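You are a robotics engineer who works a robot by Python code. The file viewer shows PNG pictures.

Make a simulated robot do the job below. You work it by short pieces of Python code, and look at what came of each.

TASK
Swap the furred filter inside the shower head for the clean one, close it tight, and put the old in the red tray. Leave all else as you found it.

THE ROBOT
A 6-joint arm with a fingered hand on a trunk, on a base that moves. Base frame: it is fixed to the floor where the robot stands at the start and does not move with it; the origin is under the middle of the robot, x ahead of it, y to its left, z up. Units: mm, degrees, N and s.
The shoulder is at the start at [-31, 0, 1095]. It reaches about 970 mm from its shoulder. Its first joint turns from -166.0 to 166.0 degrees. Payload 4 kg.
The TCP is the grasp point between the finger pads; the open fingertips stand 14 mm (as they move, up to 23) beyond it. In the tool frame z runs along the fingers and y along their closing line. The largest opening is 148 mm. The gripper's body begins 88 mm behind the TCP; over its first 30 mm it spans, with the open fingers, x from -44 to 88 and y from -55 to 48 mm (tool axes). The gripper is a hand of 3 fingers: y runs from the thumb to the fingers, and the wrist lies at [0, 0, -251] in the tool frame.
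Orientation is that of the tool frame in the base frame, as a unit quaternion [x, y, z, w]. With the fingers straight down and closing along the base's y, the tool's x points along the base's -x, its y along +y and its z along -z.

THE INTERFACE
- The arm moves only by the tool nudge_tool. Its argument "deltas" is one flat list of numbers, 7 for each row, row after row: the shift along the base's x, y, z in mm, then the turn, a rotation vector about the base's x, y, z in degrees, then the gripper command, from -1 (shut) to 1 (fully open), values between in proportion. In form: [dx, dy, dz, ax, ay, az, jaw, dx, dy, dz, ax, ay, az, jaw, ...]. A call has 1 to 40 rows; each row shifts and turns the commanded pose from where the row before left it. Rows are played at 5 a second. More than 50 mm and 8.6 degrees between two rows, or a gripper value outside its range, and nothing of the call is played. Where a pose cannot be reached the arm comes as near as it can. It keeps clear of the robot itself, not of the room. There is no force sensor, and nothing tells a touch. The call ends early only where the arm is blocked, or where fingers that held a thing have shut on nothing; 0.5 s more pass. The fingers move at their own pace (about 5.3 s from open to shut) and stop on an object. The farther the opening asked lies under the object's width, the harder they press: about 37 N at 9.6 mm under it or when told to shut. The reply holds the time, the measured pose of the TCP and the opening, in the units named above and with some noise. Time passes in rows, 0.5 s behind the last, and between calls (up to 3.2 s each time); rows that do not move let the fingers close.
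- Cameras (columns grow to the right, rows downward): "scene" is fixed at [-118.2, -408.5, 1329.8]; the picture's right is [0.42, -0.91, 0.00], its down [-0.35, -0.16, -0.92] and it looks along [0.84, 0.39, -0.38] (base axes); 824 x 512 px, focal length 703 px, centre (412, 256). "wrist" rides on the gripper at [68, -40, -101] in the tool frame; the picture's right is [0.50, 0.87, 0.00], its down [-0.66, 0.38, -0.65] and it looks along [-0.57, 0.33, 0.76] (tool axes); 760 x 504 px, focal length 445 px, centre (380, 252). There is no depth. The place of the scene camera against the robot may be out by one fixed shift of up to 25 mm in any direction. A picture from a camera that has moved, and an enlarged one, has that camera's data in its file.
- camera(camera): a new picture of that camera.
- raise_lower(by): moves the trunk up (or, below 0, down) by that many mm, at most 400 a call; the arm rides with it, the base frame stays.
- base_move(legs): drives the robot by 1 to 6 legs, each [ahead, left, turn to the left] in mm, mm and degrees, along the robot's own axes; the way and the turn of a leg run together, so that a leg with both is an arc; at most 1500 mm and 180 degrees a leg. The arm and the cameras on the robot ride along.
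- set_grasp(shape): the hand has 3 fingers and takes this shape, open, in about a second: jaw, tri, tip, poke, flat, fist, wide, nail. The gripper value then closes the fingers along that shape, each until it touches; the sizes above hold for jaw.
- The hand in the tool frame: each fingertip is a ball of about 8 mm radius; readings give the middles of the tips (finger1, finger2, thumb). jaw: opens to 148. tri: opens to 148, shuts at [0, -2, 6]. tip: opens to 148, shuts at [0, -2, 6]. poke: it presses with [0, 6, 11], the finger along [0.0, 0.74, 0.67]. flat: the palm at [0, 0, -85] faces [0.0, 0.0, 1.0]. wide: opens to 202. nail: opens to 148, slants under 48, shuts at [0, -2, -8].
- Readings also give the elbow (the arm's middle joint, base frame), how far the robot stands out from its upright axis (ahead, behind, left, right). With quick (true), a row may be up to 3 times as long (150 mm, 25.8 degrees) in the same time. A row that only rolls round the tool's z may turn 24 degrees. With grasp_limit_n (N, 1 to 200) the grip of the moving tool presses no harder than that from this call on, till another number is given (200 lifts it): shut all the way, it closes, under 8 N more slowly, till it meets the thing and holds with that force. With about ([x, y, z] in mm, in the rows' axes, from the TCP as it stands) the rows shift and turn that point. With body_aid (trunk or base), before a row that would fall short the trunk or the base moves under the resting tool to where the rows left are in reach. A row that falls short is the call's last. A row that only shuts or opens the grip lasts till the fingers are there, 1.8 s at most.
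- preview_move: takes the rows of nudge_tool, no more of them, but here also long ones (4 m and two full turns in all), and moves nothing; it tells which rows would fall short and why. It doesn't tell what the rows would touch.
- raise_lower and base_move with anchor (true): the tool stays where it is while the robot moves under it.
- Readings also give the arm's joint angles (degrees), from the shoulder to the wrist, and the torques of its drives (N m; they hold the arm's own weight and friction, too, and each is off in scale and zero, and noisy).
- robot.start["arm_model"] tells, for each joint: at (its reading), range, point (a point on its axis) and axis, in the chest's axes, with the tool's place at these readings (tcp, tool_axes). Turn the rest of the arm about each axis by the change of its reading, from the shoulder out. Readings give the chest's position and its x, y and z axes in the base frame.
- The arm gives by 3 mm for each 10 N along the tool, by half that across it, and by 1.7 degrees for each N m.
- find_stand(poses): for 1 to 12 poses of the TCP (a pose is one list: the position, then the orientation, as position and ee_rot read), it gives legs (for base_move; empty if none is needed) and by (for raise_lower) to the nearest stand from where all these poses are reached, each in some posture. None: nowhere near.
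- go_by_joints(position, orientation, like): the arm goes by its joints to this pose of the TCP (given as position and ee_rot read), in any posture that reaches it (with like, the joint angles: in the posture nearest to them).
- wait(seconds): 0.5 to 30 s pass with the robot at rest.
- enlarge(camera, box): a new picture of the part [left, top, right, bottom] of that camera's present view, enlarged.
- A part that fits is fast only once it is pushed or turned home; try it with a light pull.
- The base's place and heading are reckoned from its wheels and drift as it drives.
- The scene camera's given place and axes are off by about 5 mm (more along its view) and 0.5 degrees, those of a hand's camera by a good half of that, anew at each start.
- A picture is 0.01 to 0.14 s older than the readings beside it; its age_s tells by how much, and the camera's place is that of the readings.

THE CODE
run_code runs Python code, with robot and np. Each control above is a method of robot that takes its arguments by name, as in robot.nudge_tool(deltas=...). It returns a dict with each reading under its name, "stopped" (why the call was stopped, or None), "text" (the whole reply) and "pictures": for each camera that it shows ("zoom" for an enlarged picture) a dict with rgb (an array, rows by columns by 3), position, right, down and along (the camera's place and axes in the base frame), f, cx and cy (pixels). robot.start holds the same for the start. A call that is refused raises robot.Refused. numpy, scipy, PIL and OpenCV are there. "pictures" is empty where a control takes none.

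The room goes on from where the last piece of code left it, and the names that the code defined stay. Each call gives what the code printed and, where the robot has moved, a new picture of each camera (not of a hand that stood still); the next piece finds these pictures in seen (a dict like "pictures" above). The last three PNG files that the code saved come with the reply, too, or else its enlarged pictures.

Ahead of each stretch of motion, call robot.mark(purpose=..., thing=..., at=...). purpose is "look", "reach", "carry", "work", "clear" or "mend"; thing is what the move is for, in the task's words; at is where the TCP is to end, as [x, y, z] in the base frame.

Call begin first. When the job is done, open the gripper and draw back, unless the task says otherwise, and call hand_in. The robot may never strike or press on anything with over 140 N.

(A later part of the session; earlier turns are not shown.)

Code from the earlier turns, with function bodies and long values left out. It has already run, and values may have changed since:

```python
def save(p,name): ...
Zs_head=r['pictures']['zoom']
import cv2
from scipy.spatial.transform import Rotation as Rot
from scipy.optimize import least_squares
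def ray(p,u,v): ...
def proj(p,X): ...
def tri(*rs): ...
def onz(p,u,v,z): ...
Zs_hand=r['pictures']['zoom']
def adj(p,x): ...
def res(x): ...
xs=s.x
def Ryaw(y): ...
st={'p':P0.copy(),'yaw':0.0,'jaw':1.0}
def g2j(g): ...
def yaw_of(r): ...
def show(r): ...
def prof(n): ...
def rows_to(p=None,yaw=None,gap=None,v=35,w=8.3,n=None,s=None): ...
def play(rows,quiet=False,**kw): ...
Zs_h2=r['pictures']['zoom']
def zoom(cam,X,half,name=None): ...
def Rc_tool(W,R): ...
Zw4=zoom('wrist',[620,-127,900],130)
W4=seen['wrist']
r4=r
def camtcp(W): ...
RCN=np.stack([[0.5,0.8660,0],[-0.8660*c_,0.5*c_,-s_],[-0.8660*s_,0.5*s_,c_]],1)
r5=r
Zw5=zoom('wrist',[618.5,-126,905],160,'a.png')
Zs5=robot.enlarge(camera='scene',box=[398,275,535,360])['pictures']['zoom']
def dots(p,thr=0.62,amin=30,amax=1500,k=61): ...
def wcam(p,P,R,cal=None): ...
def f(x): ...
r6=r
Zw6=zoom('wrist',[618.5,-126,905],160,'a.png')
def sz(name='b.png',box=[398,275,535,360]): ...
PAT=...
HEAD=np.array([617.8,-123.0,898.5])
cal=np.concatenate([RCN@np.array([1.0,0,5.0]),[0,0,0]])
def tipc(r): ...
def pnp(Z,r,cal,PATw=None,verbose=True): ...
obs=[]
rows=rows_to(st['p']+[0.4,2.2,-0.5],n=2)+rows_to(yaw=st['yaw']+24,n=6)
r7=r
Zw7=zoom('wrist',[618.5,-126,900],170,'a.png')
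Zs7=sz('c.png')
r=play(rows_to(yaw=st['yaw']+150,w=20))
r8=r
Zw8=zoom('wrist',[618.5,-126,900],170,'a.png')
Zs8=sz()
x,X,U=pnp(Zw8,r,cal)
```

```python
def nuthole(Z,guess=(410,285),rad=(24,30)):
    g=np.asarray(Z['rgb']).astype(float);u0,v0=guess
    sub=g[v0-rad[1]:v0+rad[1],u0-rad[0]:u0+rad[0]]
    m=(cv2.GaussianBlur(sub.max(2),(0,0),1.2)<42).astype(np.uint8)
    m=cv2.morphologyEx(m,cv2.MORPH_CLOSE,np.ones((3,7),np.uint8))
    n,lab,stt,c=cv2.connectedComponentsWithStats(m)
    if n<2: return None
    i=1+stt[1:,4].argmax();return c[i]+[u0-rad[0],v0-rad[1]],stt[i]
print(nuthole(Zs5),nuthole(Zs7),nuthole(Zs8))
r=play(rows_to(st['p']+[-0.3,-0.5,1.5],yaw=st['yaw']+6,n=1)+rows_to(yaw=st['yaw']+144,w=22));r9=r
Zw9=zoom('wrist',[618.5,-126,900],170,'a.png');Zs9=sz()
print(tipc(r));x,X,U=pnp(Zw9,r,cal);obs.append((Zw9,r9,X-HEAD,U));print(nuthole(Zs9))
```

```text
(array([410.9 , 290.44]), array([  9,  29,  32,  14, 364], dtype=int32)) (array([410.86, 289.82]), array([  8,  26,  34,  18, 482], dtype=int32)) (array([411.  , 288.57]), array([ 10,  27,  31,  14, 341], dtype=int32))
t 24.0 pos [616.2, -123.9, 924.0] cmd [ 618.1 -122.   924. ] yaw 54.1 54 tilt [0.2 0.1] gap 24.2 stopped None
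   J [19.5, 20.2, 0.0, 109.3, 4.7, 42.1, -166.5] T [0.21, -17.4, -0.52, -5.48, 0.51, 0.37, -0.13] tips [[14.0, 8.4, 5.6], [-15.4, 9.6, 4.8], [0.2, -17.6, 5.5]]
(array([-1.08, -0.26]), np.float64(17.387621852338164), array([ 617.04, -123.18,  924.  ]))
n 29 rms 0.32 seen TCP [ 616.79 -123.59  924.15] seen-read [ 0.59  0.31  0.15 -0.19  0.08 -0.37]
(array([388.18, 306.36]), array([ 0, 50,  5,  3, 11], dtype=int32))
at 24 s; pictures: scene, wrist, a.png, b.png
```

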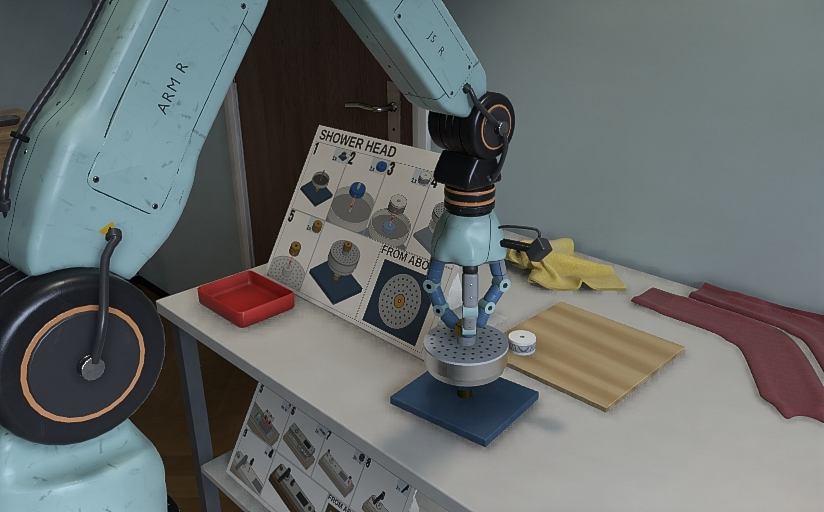

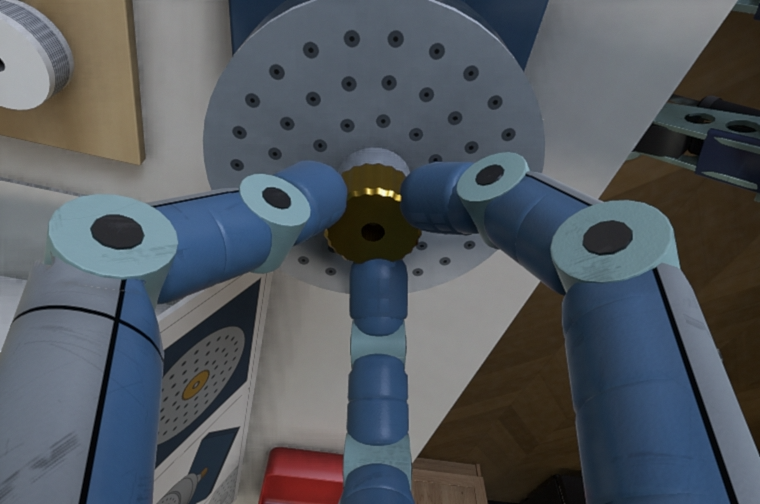

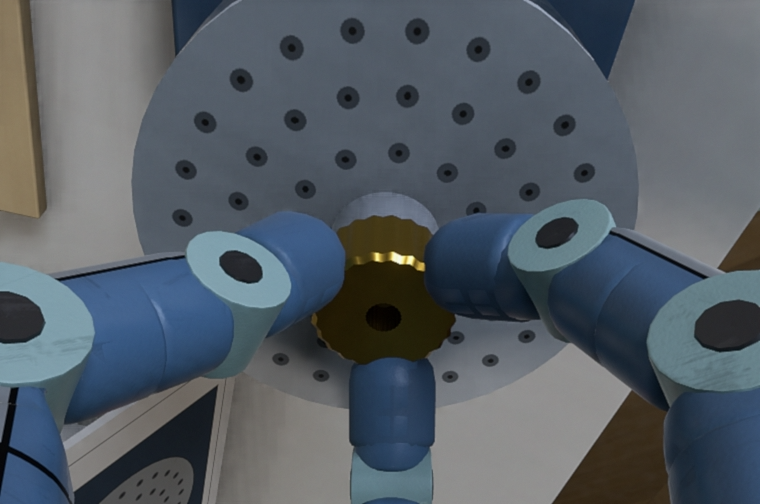

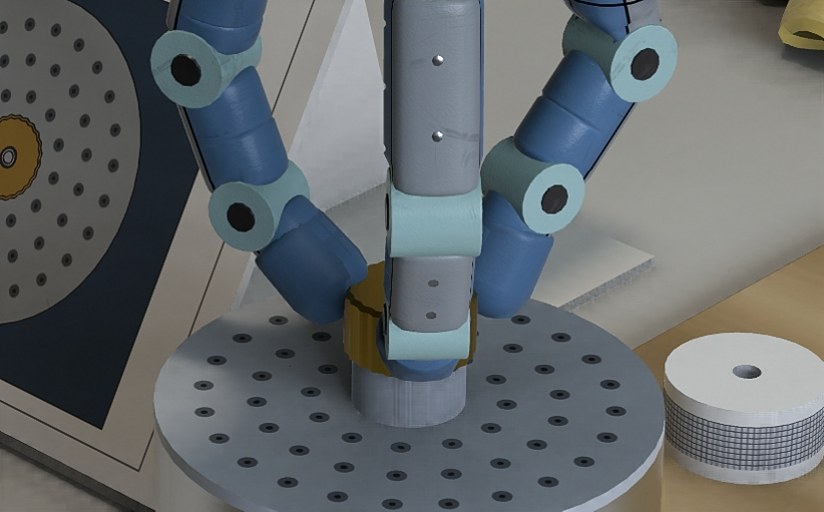

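```python
WBOX=[120,20,633,360]
def wz(name=None,box=WBOX):
    z=robot.enlarge(camera='wrist',box=box)['pictures']['zoom']
    if name: save(z,name)
    return z
def seen_pose(r,x):
    return np.array(r['position'])+x[:3],Rot.from_rotvec(np.radians(x[3:])).as_matrix()@Rot.from_quat(r['ee_rot']).as_matrix()
def nut_z(Z,r,x,z0):
    cam=wcam(Z,*seen_pose(r,x),cal);g=cv2.GaussianBlur(np.asarray(Z['rgb'])[...,:2].astype(np.float32).mean(2),(0,0),0.8)
    from scipy.ndimage import map_coordinates
    th=np.linspace(0,2*np.pi,48,endpoint=False);C=np.stack([np.cos(th),np.sin(th),0*th],1)
    best=(-1e9,)
    for z in np.arange(z0-3,z0+5,0.05):
        for l in np.arange(-0.8,0.81,0.2):
            c=np.array([HEAD[0],HEAD[1],z])+cam['right']*l
            a=proj(cam,c+C*2.95)-0.5;b=proj(cam,c+C*3.65)-0.5
            sc=np.mean(np.log(map_coordinates(g,b.T[::-1],order=1)+3)-np.log(map_coordinates(g,a.T[::-1],order=1)+3))
            if sc>best[0]: best=(round(float(sc),2),round(z,2),round(l,1))
    return best
for Z,rr in((Zw6,r6),(Zw7,r7),(Zw8,r8),(Zw9,r9)):
    print(nut_z(Z,rr,pnp(Z,rr,cal,verbose=False)[0],924))
turned=324.0
def stroke_off(zgrip,lift=2.5):
    global turned
    rows=rows_to(gap=42,n=1)
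    rows+=rows_to([618.1,-122.3,zgrip],yaw=st['yaw']-6,n=1)+rows_to(yaw=-279,w=23.5)
    rows+=rows_to(gap=0,n=1)
    rows+=rows_to(st['p']+[0,0,lift],yaw=st['yaw']+4,n=1)+rows_to(yaw=55,w=23.5)
    r=play(rows);turned+=334
    Z=wz('a.png');x,X,U=pnp(Z,r,cal);print(len(rows),tipc(r)[:2],'nut',nut_z(Z,r,x,923.7+turned/360),'expected',923.7+turned/360)
    return r
r=stroke_off(923.2);Zs=sz()
```

```text
(1.22, np.float64(923.9), np.float64(-0.0))
(0.72, np.float64(923.95), np.float64(-0.0))
(1.24, np.float64(924.35), np.float64(-0.0))
(1.17, np.float64(924.8), np.float64(-0.0))
t 34.4 pos [618.8, -123.0, 922.9] cmd [ 618.1 -122.3  925.7] yaw 54.9 55 tilt [-0.21  0.15] gap 24.4 stopped None
   J [19.5, 20.4, 0.0, 108.8, 4.5, 42.7, -167.1] T [1.37, -19.96, -0.45, -8.2, -0.15, -0.17, -0.11] tips [[14.5, 8.9, 3.9], [-14.9, 9.9, 5.2], [0.2, -18.2, 4.2]]
n 29 rms 0.28 seen TCP [ 617.94 -123.21  924.3 ] seen-read [-0.86 -0.21  1.4  -0.18 -0.05 -0.51]
39 (array([-0.54, -0.49]), np.float64(17.726729810989937)) nut (1.26, np.float64(925.73), np.float64(-0.0)) expected 925.5277777777778
at 34 s; pictures: scene, wrist, a.png, b.png
```

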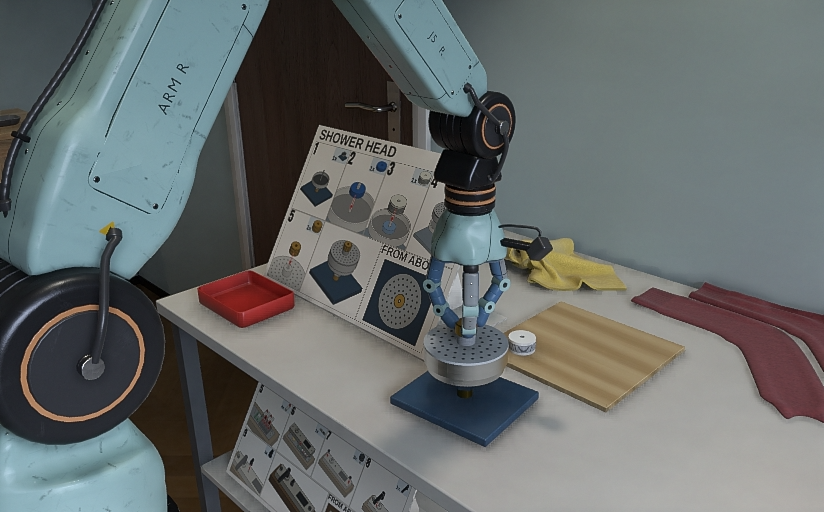

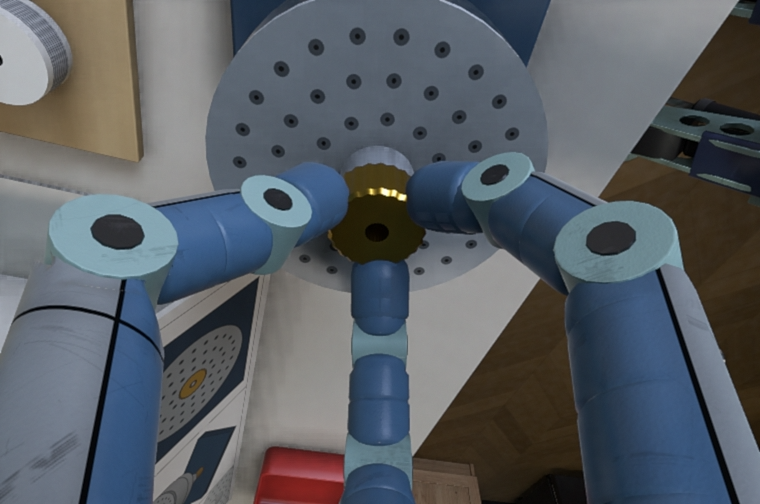

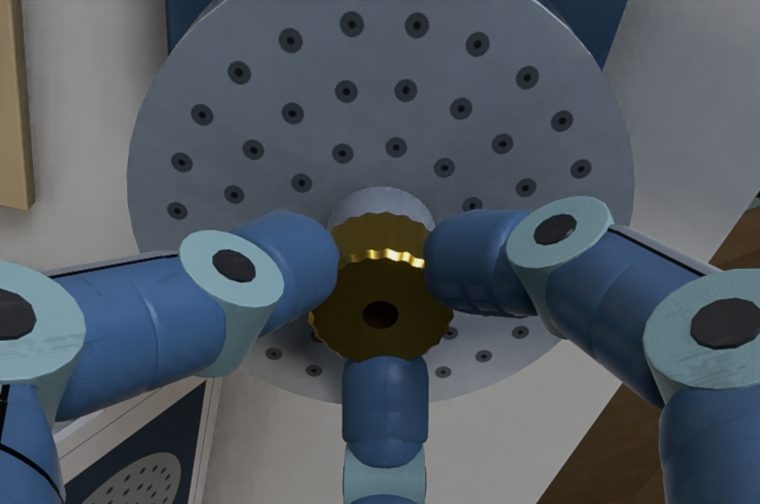

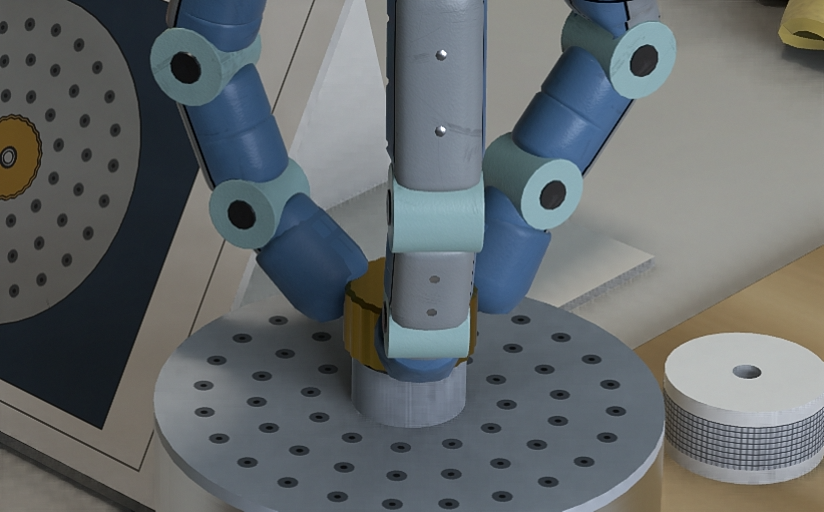

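```python
def stroke_off(lift=2.0):
    global turned
    zgrip=922.6+turned/360
    rows=rows_to(gap=42,n=1)
    rows+=rows_to([618.1,-122.3,zgrip],yaw=st['yaw']-6,n=1)+rows_to(yaw=-279,w=23.5)
    rows+=rows_to(gap=0,n=1)
    rows+=rows_to(st['p']+[0,0,lift],yaw=st['yaw']+4,n=1)+rows_to(yaw=55,w=23.5)
    r=play(rows);turned+=334
    Z=wz('a.png');x,X,U=pnp(Z,r,cal);nz=nut_z(Z,r,x,923.9+turned/360);e=nz[1]-923.9-turned/360
    print(turned,tipc(r)[:2],'nut',nz,'excess',round(e,2))
    return r,e,nz
for i in range(3):
    r,e,nz=stroke_off()
    if abs(e)>0.3 or r['stopped'] or abs(nz[2])>0.3: break
Zs=sz()
```

```text
t 44.6 pos [617.3, -124.6, 924.1] cmd [ 618.1  -122.3   926.43] yaw 55.2 55 tilt [-0.31  0.1 ] gap 25.4 stopped None
   J [19.4, 20.2, 0.0, 108.9, 4.5, 42.7, -167.4] T [1.14, -17.75, -0.65, -6.18, -0.07, 0.67, -0.12] tips [[14.5, 8.9, 3.9], [-14.9, 9.9, 5.2], [0.2, -18.2, 4.2]]
n 29 rms 0.2 seen TCP [ 617.61 -123.15  925.35] seen-read [ 0.31  1.45  1.25 -0.19 -0.23 -0.28]
992.0 (array([-0.54, -0.49]), np.float64(17.726729810989937)) nut (1.28, np.float64(926.86), np.float64(-0.0)) excess 0.2
t 55.3 pos [617.6, -124.0, 926.2] cmd [ 618.1  -122.3   927.36] yaw 54.9 55 tilt [0. 0.] gap 25.6 stopped None
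   J [19.5, 20.0, 0.0, 109.0, 4.5, 42.6, -167.0] T [2.21, -18.01, -0.5, -5.97, -0.37, 0.26, -0.16] tips [[14.5, 8.9, 3.9], [-16.4, 9.2, 5.1], [0.2, -18.2, 4.2]]
n 29 rms 0.22 seen TCP [ 617.51 -123.09  926.71] seen-read [-0.09  0.91  0.51 -0.22 -0.09 -0.25]
1326.0 (array([-1.04, -0.22]), np.float64(18.019926241420404)) nut (1.33, np.float64(927.73), np.float64(-0.0)) excess 0.15
t 65.5 pos [617.8, -123.2, 929.2] cmd [ 618.1  -122.3   928.28] yaw 55.0 55 tilt [ 0.31 -0.1 ] gap 24.2 stopped None
   J [19.4, 19.5, 0.0, 109.2, 4.4, 42.8, -167.1] T [0.79, -16.22, -0.55, -5.61, -0.06, -0.05, -0.1] tips [[14.7, 8.1, 5.0], [-16.4, 9.2, 5.1], [0.2, -18.7, 5.1]]
n 28 rms 0.18 seen TCP [ 616.77 -123.06  930.58] seen-read [-1.03  0.14  1.38 -0.21  0.05 -0.22]
1660.0 (array([-1.18, -0.63]), np.float64(18.120785690169612)) nut (0.88, np.float64(931.26), np.float64(-0.4)) excess 2.75
at 65 s; pictures: scene, wrist, a.png, b.png
```

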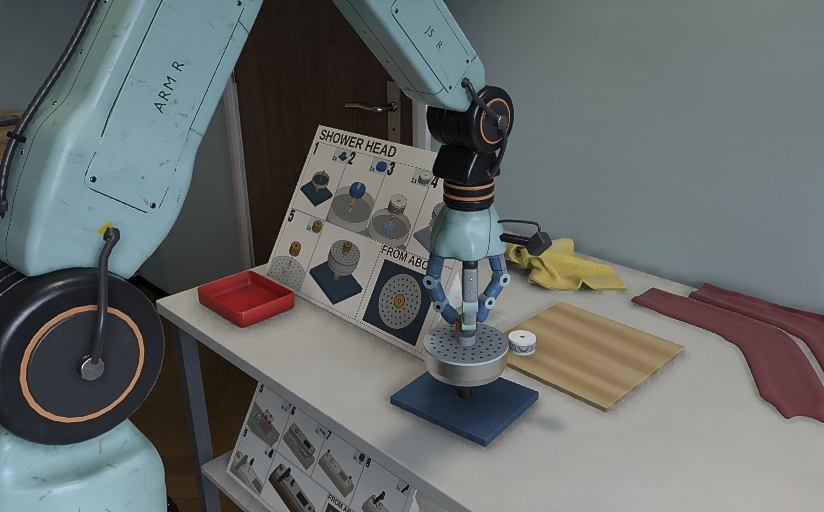

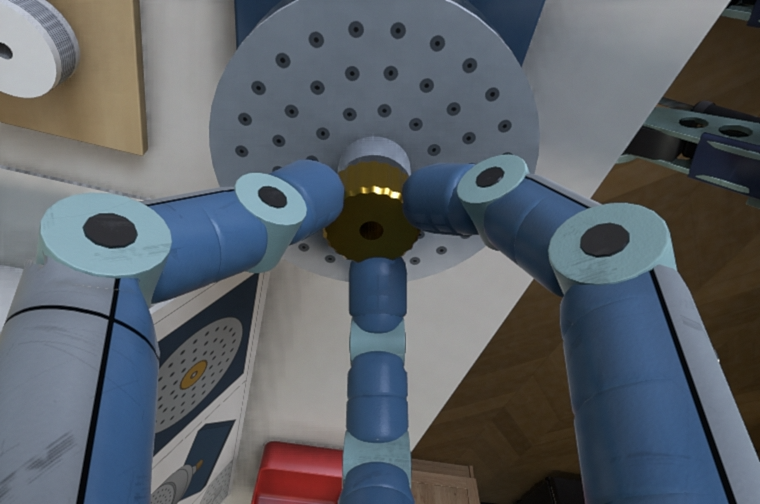

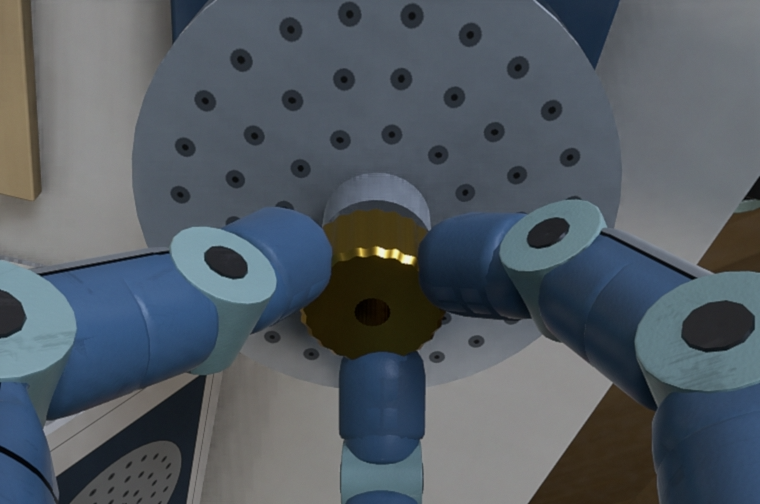

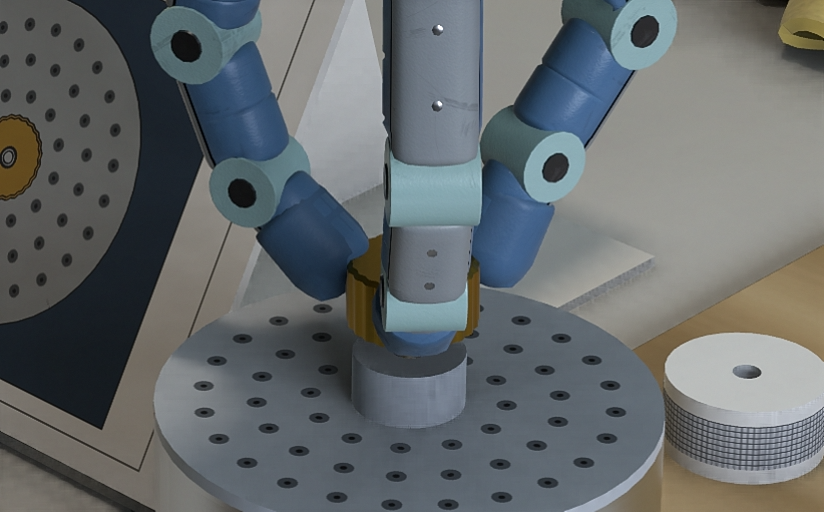

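```python
r10=r;Zw10=wz();W10=seen['wrist']
def seen_cam(Z,rr,Zp=None):
    x=pnp(Z,rr,cal,verbose=False)[0];P,R=seen_pose(rr,x)
    Rz=Rot.from_euler('z',-0.12-x[5],degrees=True).as_matrix()
    return wcam(Z if Zp is None else Zp,HEAD+Rz@(P-HEAD),Rz@R,cal)
C4=seen_cam(Zw4,r4,W4);C5=seen_cam(Zw5,r5);C6=seen_cam(Zw6,r6);C7=seen_cam(Zw7,r7);C8=seen_cam(Zw8,r8);C9=seen_cam(Zw9,r9)
Zf=wz('a.png',[0,0,256,170]);Cf=seen_cam(Zw10,r10,Zf)
ds=dots(Zs_h2,0.75,amin=60);print(len(ds))
A=np.array([onz(adj(Zs_h2,xs),*u,HEAD[2]) for u in ds]);off=onz(adj(Zs_h2,xs),308.5,110,923.9)-[*HEAD[:2],923.9]
D=np.linalg.norm((A-off)[:,None]-(PAT+HEAD)[None],axis=2);ok=D.min(1)<3;Xs=(PAT+HEAD)[D.argmin(1)[ok]];Us=ds[ok];print(ok.sum(),off)
pairs2={'bN':((Zs_head,463,477),[(C5,705,72),(C6,724,58),(C4,557,42)]),
'bR':((Zs_head,646,315),[(C8,703,26)]),
'brd1':((Zs_hand,387,393),[(C8,755,158)]),
'brd1b':((Zs_hand,387,404),[(C8,751,152)])}
def res(x):
    o=list(((proj(adj(Zs_h2,x),Xs)-Us)/0.7).ravel())
    for k in('bN','brd1'):
        a,bs=pairs2[k];pa=adj(a[0],x);X,_=tri(ray(pa,*a[1:]),*[ray(*b) for b in bs])
        o+=list((proj(pa,X)-a[1:])/2)
        for b in bs:o+=list((proj(b[0],X)-b[1:])/2)
    o+=list((x[:3]-xs[:3])/6)+list((x[3:]-xs[3:])/0.3)
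    return np.array(o)
s=least_squares(res,xs);xs_old=xs;xs=s.x;print(xs,s.cost)
for k,(a,bs) in pairs2.items(): print(k,*tri(ray(adj(a[0],xs),*a[1:]),*[ray(*b) for b in bs]))
print(tri(ray(adj(Zs_head,xs),463,477),ray(C8,84,151)))
Zs_b=sz('b.png',[490,290,700,420])
```

```text
46
44 [ 2.47 -1.77  0.  ]
[10.67  7.05 19.79  1.18  1.41  0.39] 1869.9161920205834
bN [ 538.85 -178.43  818.78] [0.98, 0.36, 0.32, 0.5]
bR [ 793.39 -123.27  694.71] [53.26, 53.26]
brd1 [1004.75 -199.88  530.92] [59.02, 59.02]
brd1b [1002.99 -199.59  523.74] [59.88, 59.88]
(array([ 538.41, -177.92,  819.41]), [0.38, 0.38])
at 65 s; pictures: a.png, b.png
```

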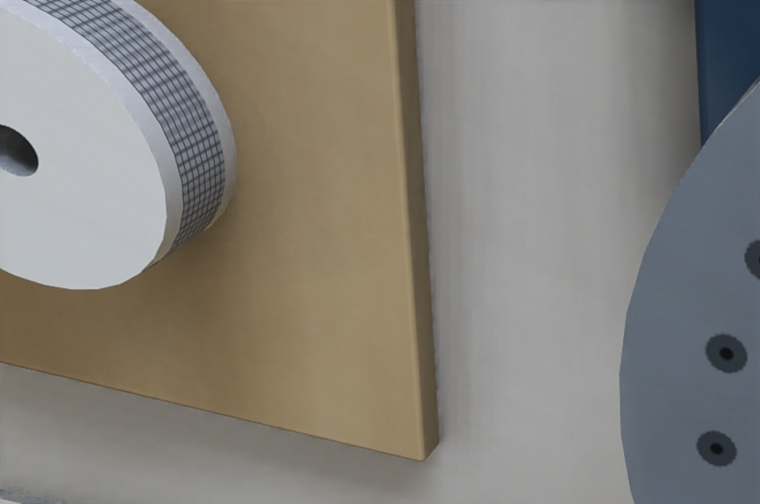

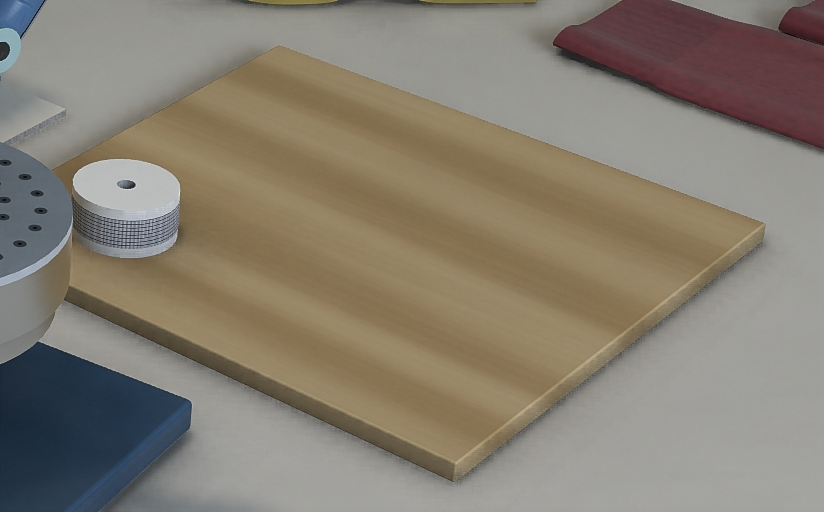

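```python
xs=xs_old
C8f=seen_cam(Zw8,r8,W4)
pairs2={'bN':((Zs_head,463,477),[(C5,705,72),(C6,724,58),(C4,557,42),(C8,84,151)]),
'filter':((Zs_h2,645,191),[(Cf,13,150)]),
'brd2':((Zs_b,765,224),[(C8f,516,434)])}
def res(x):
    o=list(((proj(adj(Zs_h2,x),Xs)-Us)/0.7).ravel())
    for k in pairs2:
        a,bs=pairs2[k];pa=adj(a[0],x);X,_=tri(ray(pa,*a[1:]),*[ray(*b) for b in bs])
        o+=list((proj(pa,X)-a[1:])/2)
        for b in bs:o+=list((proj(b[0],X)-b[1:])/2)
    o+=list((x[:3]-xs[:3])/6)+list((x[3:]-xs[3:])/0.3)
    return np.array(o)
s=least_squares(res,xs);xs=s.x;print(xs,s.cost)
for k,(a,bs) in pairs2.items(): print(k,*tri(ray(adj(a[0],xs),*a[1:]),*[ray(*b) for b in bs]))
print('board NL top',tri(ray(C8,756,157),ray(Cf,424,460)),'bottom',tri(ray(C8,751,152),ray(Cf,439,440)))
def vert(p,uv,xy):
    o,d=ray(p,*uv);t=((np.array(xy)-o[:2])@d[:2])/(d[:2]@d[:2]);return o+t*d
Sb=adj(Zs_b,xs);Sh=adj(Zs_h2,xs)
print('table at bN',vert(adj(Zs_head,xs),(463,501),[538.5,-178.2]))
F=tri(ray(Sh,645,191),ray(Cf,13,150))[0]
Rf=np.linalg.norm(onz(Sh,563,191,F[2])-onz(Sh,727.5,192,F[2]))/2;print('filter R',Rf)
e=onz(Sh,648,233,F[2]);print(e,vert(Sh,(646,304),e[:2]))
for uv in[(455,464),(765,224),(278,46)]:
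    e=onz(Sb,*uv,814);print(e)
e=onz(Sb,455,464,814);print(vert(Sb,(455,481),e[:2]))
# head parts
dirc=HEAD[:2]-Sh['position'][:2];dirc/=np.linalg.norm(dirc)
print('nut bottom',vert(Sh,(308,201),HEAD[:2]-13.4*dirc))
Rh=np.linalg.norm(onz(Sh,251,216,899)-onz(Sh,364,216,899))/2;print('hub R',Rh,vert(Sh,(308,247),HEAD[:2]-Rh*dirc))
Rc=np.linalg.norm(onz(Sh,52,222,897)-onz(Sh,563,222,897))/2;print('cover R',Rc,vert(Sh,(308,365),HEAD[:2]-Rc*dirc),vert(Sh,(308,455),HEAD[:2]-Rc*dirc))
print('bowl bottom',vert(Sh,(308,490),HEAD[:2]-(Rc-3)*dirc))
```

```text
[ 1.26 21.22  7.21  0.53  0.28 -0.26] 7.606303633427854
bN [ 538.88 -178.5   819.03] [0.79, 0.36, 0.21, 0.52, 0.37]
filter [ 769.39 -155.27  834.91] [0.07, 0.07]
brd2 [ 871.12 -373.23  813.55] [0.46, 0.46]
board NL top (array([746.71, -93.28, 812.31]), [0.71, 0.71]) bottom (array([747.07, -93.73, 806.36]), [0.22, 0.22])
table at bN [ 538.48 -178.14  809.44]
filter R 19.84194588461518
[ 749.84 -161.62  834.91] [ 749.96 -162.08  815.54]
[ 668.44 -295.32  814.  ]
[ 871.23 -373.31  814.  ]
[ 948.76 -170.79  814.  ]
[ 668.51 -295.9   807.55]
nut bottom [ 605.26 -127.73  910.07]
hub R 11.819699338848343 [ 606.82 -127.38  898.37]
cover R 53.55243543151941 [ 567.71 -141.96  895.48] [ 567.84 -142.33  874.68]
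bowl bottom [ 570.72 -141.47  864.54]
at 65 s; pictures: none, as the robot has not moved
```

```python
def path_rows(wps,yaw=None,gap=None,vmax=38,acc=9,blend=25,yawspan=(0.1,0.95),gapat=0.0,vend=None):
    """rounded polyline through the waypoints, with smooth speed; yaw and gap change on the way"""
    P=[st['p'].copy()]+[np.array(w,float) for w in wps];pts=[P[0]]
    for i in range(1,len(P)-1):
        a,b,c=P[i-1],P[i],P[i+1];la=np.linalg.norm(b-a);lc=np.linalg.norm(c-b)
        p0=b+(a-b)/la*min(blend,la*0.5);p2=b+(c-b)/lc*min(blend,lc*0.5)
        pts+=[(1-t)**2*p0+2*t*(1-t)*b+t*t*p2 for t in np.linspace(0,1,15)]
    pts=np.array(pts+[P[-1]]);sl=np.r_[0,np.cumsum(np.linalg.norm(np.diff(pts,axis=0),axis=1))];L=sl[-1]
    dy=0 if yaw is None else yaw-st['yaw'];n=2
    while True:
        i=np.arange(n);v=np.minimum(np.minimum((i+0.6)*acc,(n-i-0.4)*acc),vmax)
        if v.sum()>=L:
            s=np.r_[0,np.cumsum(v)]/v.sum()*L
            t=np.clip((np.arange(n+1)/n-yawspan[0])/(yawspan[1]-yawspan[0]),0,1);ys=dy*(0.6*t+0.4*(3*t*t-2*t**3))
            if np.abs(np.diff(ys)).max()<8.5: break
        n+=1
    Q=np.stack([np.interp(s,sl,pts[:,k]) for k in range(3)],1)
    j0=st['jaw'];j1=j0 if gap is None else g2j(gap)
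    rows=[[*(Q[k+1]-Q[k]),0,0,ys[k+1]-ys[k],j1 if k>=gapat*n else j0] for k in range(n)]
    st['p']=P[-1];st['yaw']+=dy;st['jaw']=j1
    return rows
NUTP=np.array([712,-262.])
robot.mark(purpose='carry',thing='brass nut, to the board',at=[712,-262,827])
p=st['p']
r=play(path_rows([p+[0,0,26],[680,-215,950],[*NUTP,890],[*NUTP,833]],yaw=0,yawspan=(0.2,0.9)));r11=r
Zw11=wz('a.png');Zs11=zoom('scene',[*NUTP,830],42,'b.png');print(camtcp(Zw11)[0])
```

```text
t 68.4 pos [711.2, -263.2, 834.0] cmd [ 712. -262.  833.] yaw -0.0 0 tilt [-0.23  0.11] gap 24.2 stopped None
   J [28.7, 46.9, 0.0, 75.5, 5.7, 50.1, -121.6] T [1.77, -22.63, -0.46, -6.35, -0.03, -0.04, -0.16] tips [[14.7, 8.1, 5.0], [-14.7, 9.1, 4.3], [0.2, -18.6, 3.7]]
[ 710.16 -266.46  833.82]
at 68 s; pictures: scene, wrist, a.png, b.png
```

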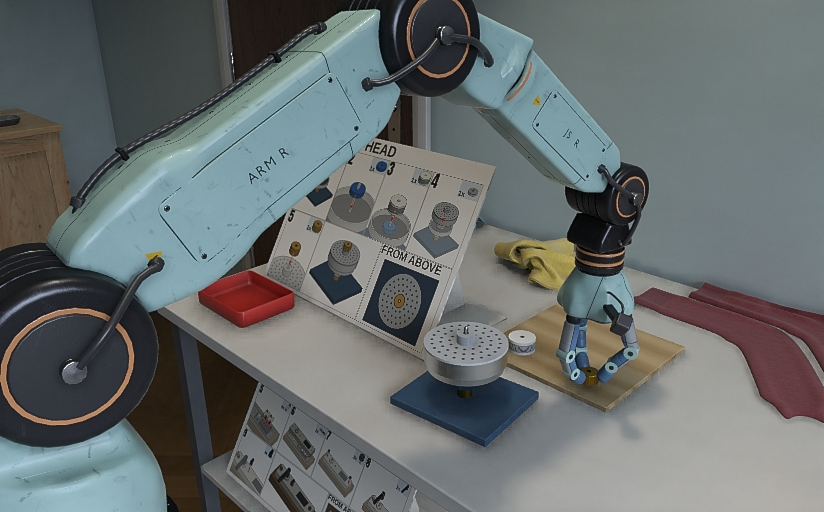

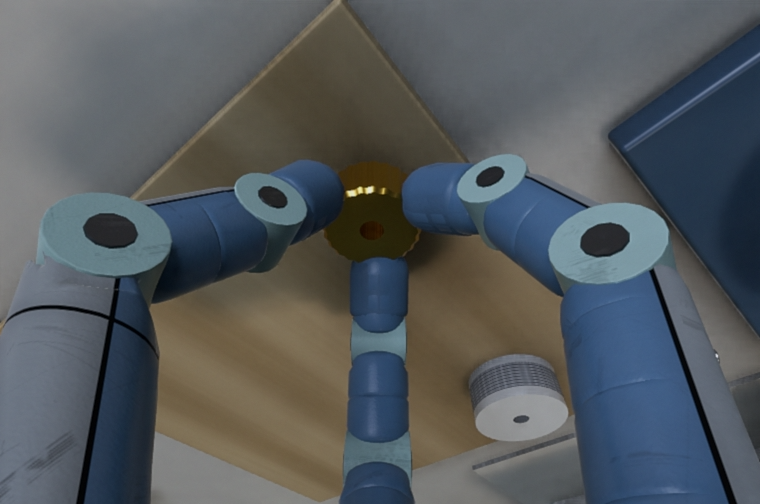

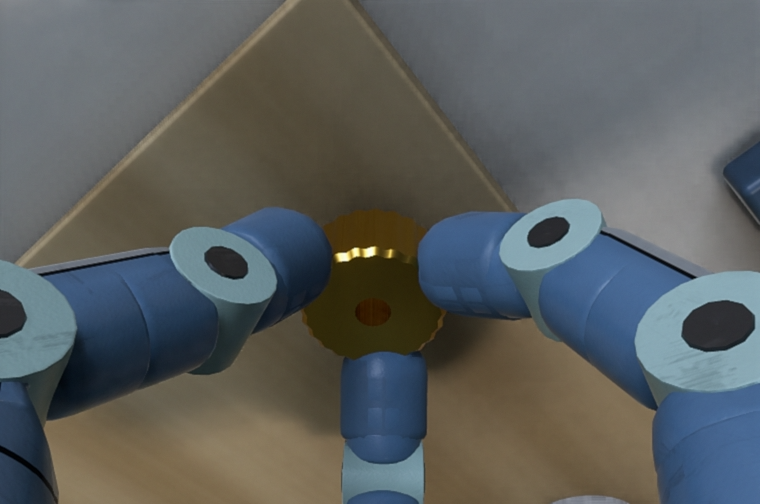

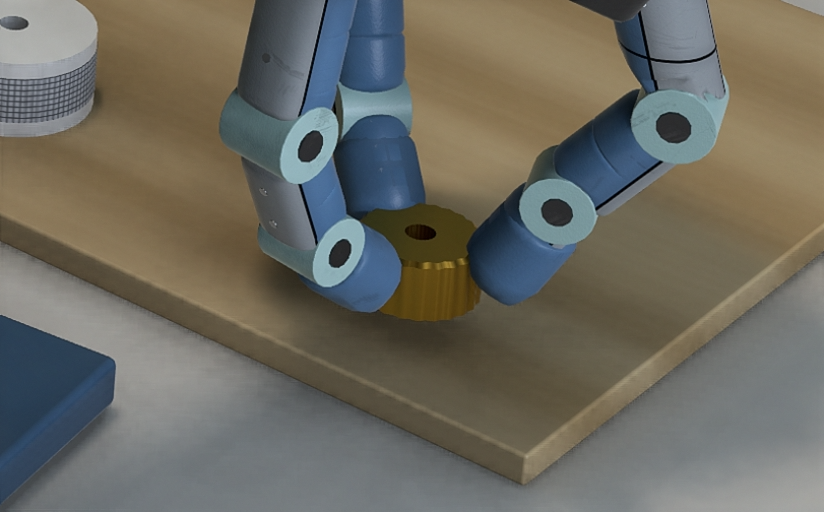

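```python
W11=seen['wrist']
def pose_from_pts(r,pts):
    """TCP shift from known points: pts = [(picture,u,v,X)]"""
    P=np.array(r['position'],float);R=Rot.from_quat(r['ee_rot']).as_matrix()
    def f(x):
        Rr=Rot.from_rotvec(np.radians(x[3:])).as_matrix()@R
        return np.concatenate([(proj(wcam(Z,P+x[:3],Rr,cal),X)-[u,v])*445/Z['f']/0.7 for Z,u,v,X in pts]+[x[:3]/1.5,x[3:]/0.25])
    s=least_squares(f,np.zeros(6));print('seen TCP',P+s.x[:3],s.x,round(s.cost,1));return s.x
x=pose_from_pts(r11,[(W11,521,419,F),(W11,339,5,[668.4,-295.3,814]),(W11,321,500,[948.8,-170.8,814])])
C11=wcam(Zw11,*seen_pose(r11,x),cal)
T=tri(ray(C11,373,312),ray(adj(Zs11,xs),420,232));print(T)
print(proj(adj(Zs11,xs),T[0]-[0,0,14]))
Zs_rod=sz('a.png',[415,305,552,390])
Sr=adj(Zs_rod,xs)
```

```text
seen TCP [ 708.   -262.6   836.34] [-3.2   0.6   2.34  0.13 -0.22 -0.23] 4.9
(array([ 707.92, -263.87,  838.22]), [0.26, 0.26])
[415.1  287.82]
at 68 s; pictures: a.png
```

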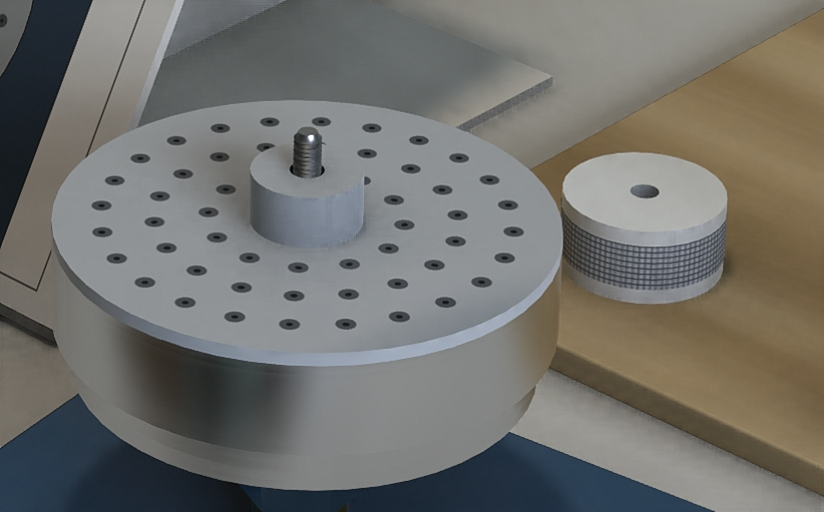

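```python
print('rod tip',vert(Sr,(308,131),HEAD[:2]),'hub top',vert(Sr,(308,170),HEAD[:2]))
r=play(rows_to(st['p']+[0,0,-7.5],n=4)+rows_to(st['p']+[0,0,-0.5],n=1),grasp_limit_n=12)
Zs12=zoom('scene',[*NUTP,830],42,'c.png')
robot.mark(purpose='clear',thing='brass nut',at=[712,-262,850])
rows=rows_to(st['p']+[0,0,1],gap=48,n=3)+rows_to(n=1)
r=play(rows)
robot.mark(purpose='reach',thing='cover of the shower head',at=[618,-123,893])
r=play(path_rows([[*NUTP,900],[690,-228,955],[618.1,-122.6,950],[618.1,-122.6,897]],gap=132,gapat=0.1,yaw=-6));r12=r
Zw12=wz('a.png',[0,0,760,504]);Zs12b=zoom('scene',[*NUTP,830],42,'b.png')
Zw12=wz(None,[120,90,633,430]);x,X,U=pnp(Zw12,r,cal)
```

```text
rod tip [ 617.76 -122.9   919.13] hub top [ 617.82 -123.07  909.96]
t 70.4 pos [710.5, -264.5, 825.5] cmd [ 712. -262.  825.] yaw -0.0 0 tilt [-0.11  0.11] gap 23.5 stopped None
   J [28.6, 47.7, 0.0, 75.4, 5.7, 49.3, -121.7] T [1.82, -21.35, -0.58, -5.88, -0.01, -0.16, -0.12] tips [[15.4, 9.3, 5.0], [-16.4, 10.5, 5.7], [-0.3, -20.8, 6.4]]
t 72.1 pos [710.4, -265.1, 825.7] cmd [ 712. -262.  826.] yaw -0.0 0 tilt [-0.23  0.11] gap 48.8 stopped None
   J [28.6, 47.8, 0.0, 75.4, 5.7, 49.2, -121.7] T [1.86, -22.21, -0.45, -5.91, -0.02, 0.01, -0.09] tips [[27.7, 15.7, 6.0], [-28.0, 16.4, 6.1], [0.7, -31.1, 6.0]]
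t 75.2 pos [618.5, -122.6, 896.1] cmd [ 618.1 -122.6  897. ] yaw -6.1 -6 tilt [-0.23 -0.1 ] gap 131.1 stopped None
   J [19.1, 23.2, 0.0, 109.8, 4.4, 38.8, -105.8] T [1.42, -16.58, -0.54, -5.13, -0.01, 0.0, -0.15] tips [[64.3, 36.9, 5.9], [-64.4, 37.3, 5.6], [0.7, -74.4, 5.7]]
n 46 rms 0.2 seen TCP [ 617.47 -123.12  897.63] seen-read [-1.03 -0.52  1.53 -0.18  0.11 -0.24]
at 75 s; pictures: scene, wrist, c.png, a.png, b.png
```

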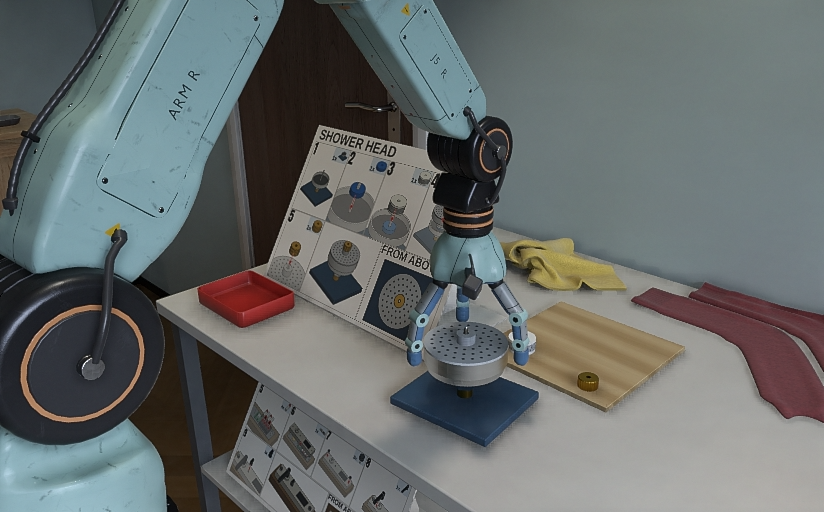

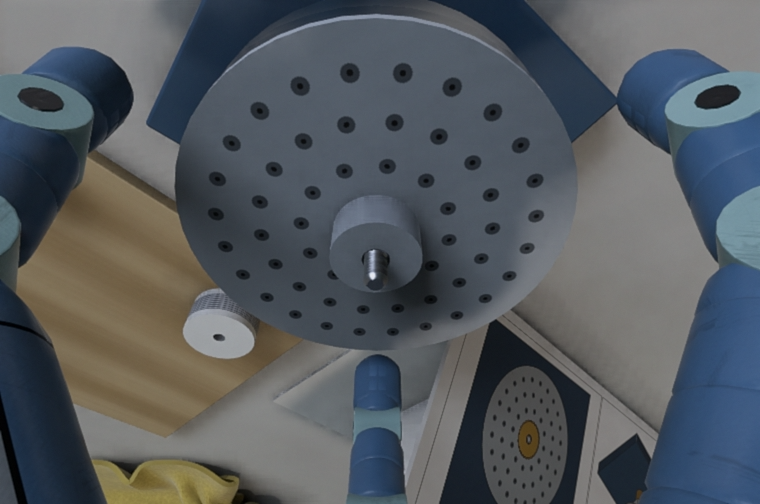

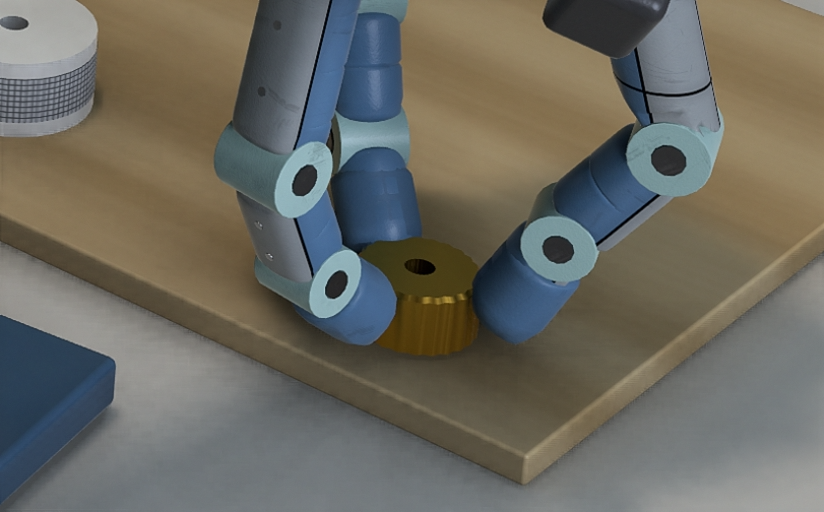

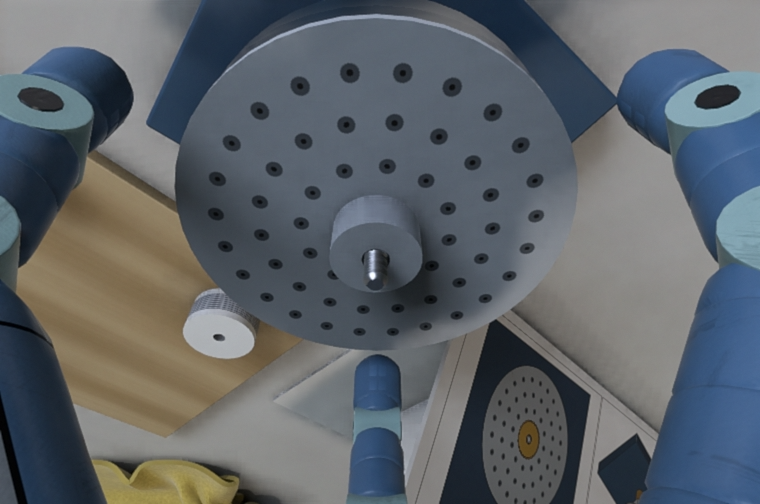

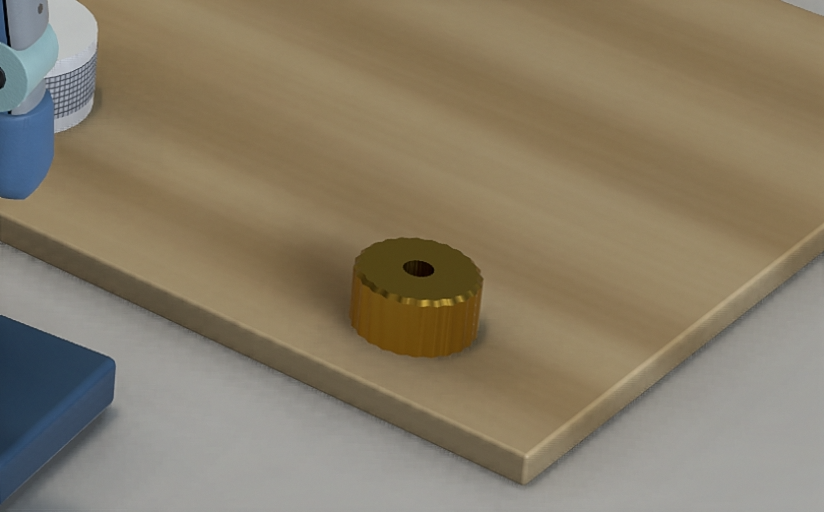

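```python
W12=seen['wrist'];C12=seen_cam(Zw12,r12,W12)
Z12f=wz(None,[150,270,300,370]);C12f=seen_cam(Zw12,r12,Z12f)
r=play(rows_to(st['p']+[0.2,0.1,-4],n=2)+rows_to(gap=0,n=2),grasp_limit_n=15);r13=r
Zw13=wz(None,[120,40,633,380]);x13,X,U=pnp(Zw13,r,cal);W13=robot.camera(camera='wrist')['pictures']['wrist'];print(tipc(r))
Zs13=sz('c.png',[380,270,560,410])
if 100<r['finger_gap']<112:
    robot.mark(purpose='carry',thing='cover, off the rod to the table',at=[565,-300,828])
    r=play(rows_to(st['p']+[0,0,62],v=9));r14=r
    Zw14=wz('a.png',[120,40,633,380]);Zs14=sz('b.png',[380,270,560,410])
```

```text
t 77.7 pos [616.9, -122.5, 891.6] cmd [ 618.3 -122.5  893. ] yaw -6.1 -6 tilt [-0.13 -0.22] gap 101.8 stopped None
   J [19.1, 23.6, 0.0, 109.7, 4.4, 38.3, -105.9] T [1.74, -16.62, -0.6, -5.18, -0.47, 0.1, -0.08] tips [[50.2, 29.9, 6.4], [-50.6, 28.9, 6.5], [-0.5, -59.9, 5.7]]
n 50 rms 0.2 seen TCP [ 618.72 -122.77  893.62] seen-read [ 1.82 -0.27  2.02 -0.4   0.13 -0.45]
(array([ 0.1 , -1.03]), np.float64(58.8755785105074), array([ 616.69, -123.51,  891.6 ]))
t 80.0 pos [617.6, -124.3, 954.3] cmd [ 618.3 -122.5  955. ] yaw -6.1 -6 tilt [-0.13 -0.22] gap 101.1 stopped None
   J [19.5, 17.3, 0.0, 107.8, 3.9, 46.6, -105.5] T [1.23, -15.14, -0.45, -6.29, 0.03, 0.08, -0.11] tips [[50.2, 29.9, 6.4], [-49.9, 28.3, 5.8], [-0.5, -59.9, 5.7]]
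at 80 s; pictures: scene, wrist, c.png, a.png, b.png
```

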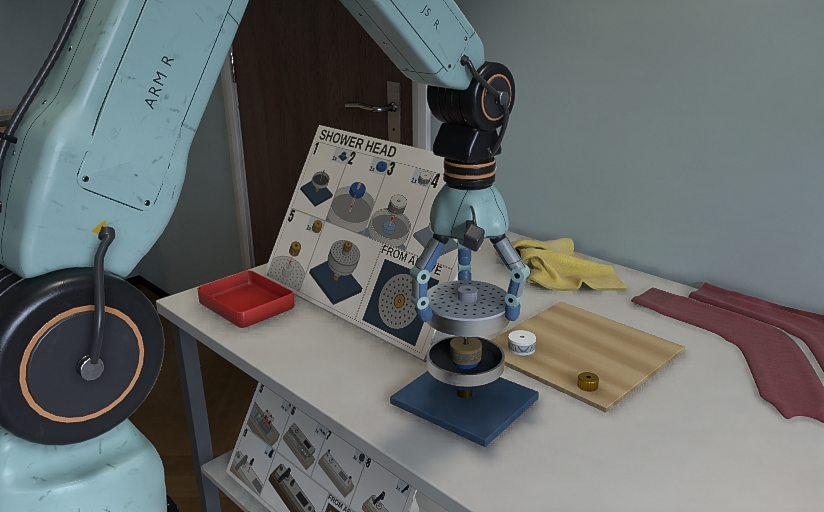

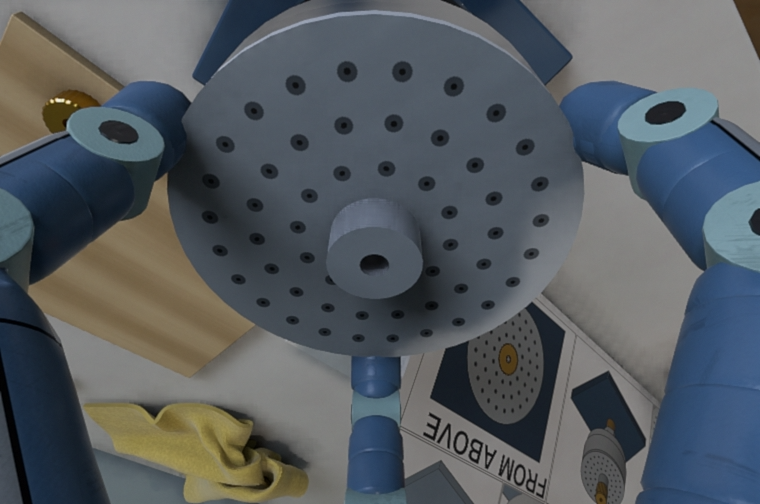

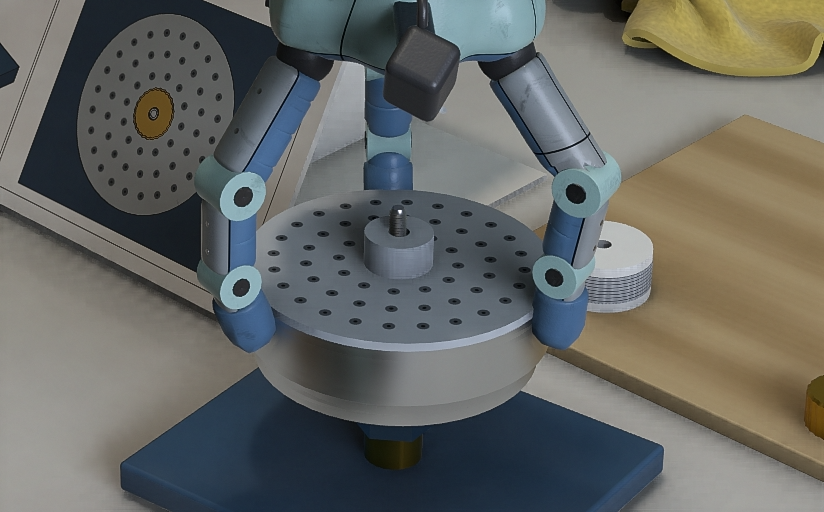

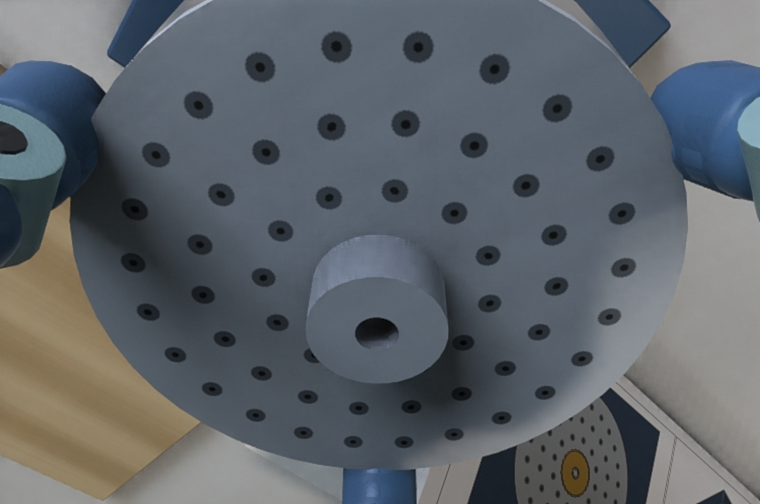

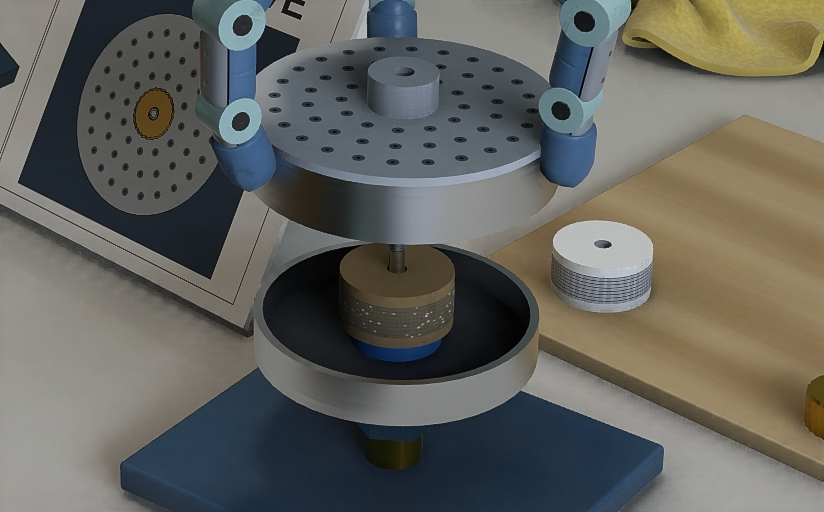

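```python
W14=seen['wrist'];Zs14b=sz('c.png',[400,270,537,355])
Z14a=wz(None,[150,0,300,100]);Z14b=wz(None,[470,0,620,100]);Z14c=wz(None,[400,310,690,502])
COVP=np.array([562,-300.])
p=st['p']
r=play(path_rows([[580,-245,957],[*COVP,915],[*COVP,828]],blend=35,acc=8)+rows_to(st['p']+[0,0,-1.5],n=1));r15=r
Zw15=wz('a.png',[120,40,633,380]);Zs15=zoom('scene',[*COVP,830],60,'b.png')
d14=dots(Zw14,0.72);d15=dots(Zw15,0.72);D=np.linalg.norm(d14[:,None]-d15[None],axis=2);print(np.median(d15[D.argmin(1)]-d14,axis=0))
```

```text
t 83.0 pos [561.3, -300.0, 826.7] cmd [ 562.  -300.   826.5] yaw -6.1 -6 tilt [-0.12 -0.11] gap 100.9 stopped None
   J [40.2, 36.4, 0.0, 102.3, 9.9, 34.8, -131.5] T [1.77, -18.44, -0.61, -5.36, -0.04, -0.09, -0.09] tips [[51.8, 27.5, 6.3], [-51.0, 27.9, 5.6], [-0.5, -59.9, 5.7]]
[-1.51 -0.65]
at 83 s; pictures: scene, wrist, c.png, a.png, b.png
```

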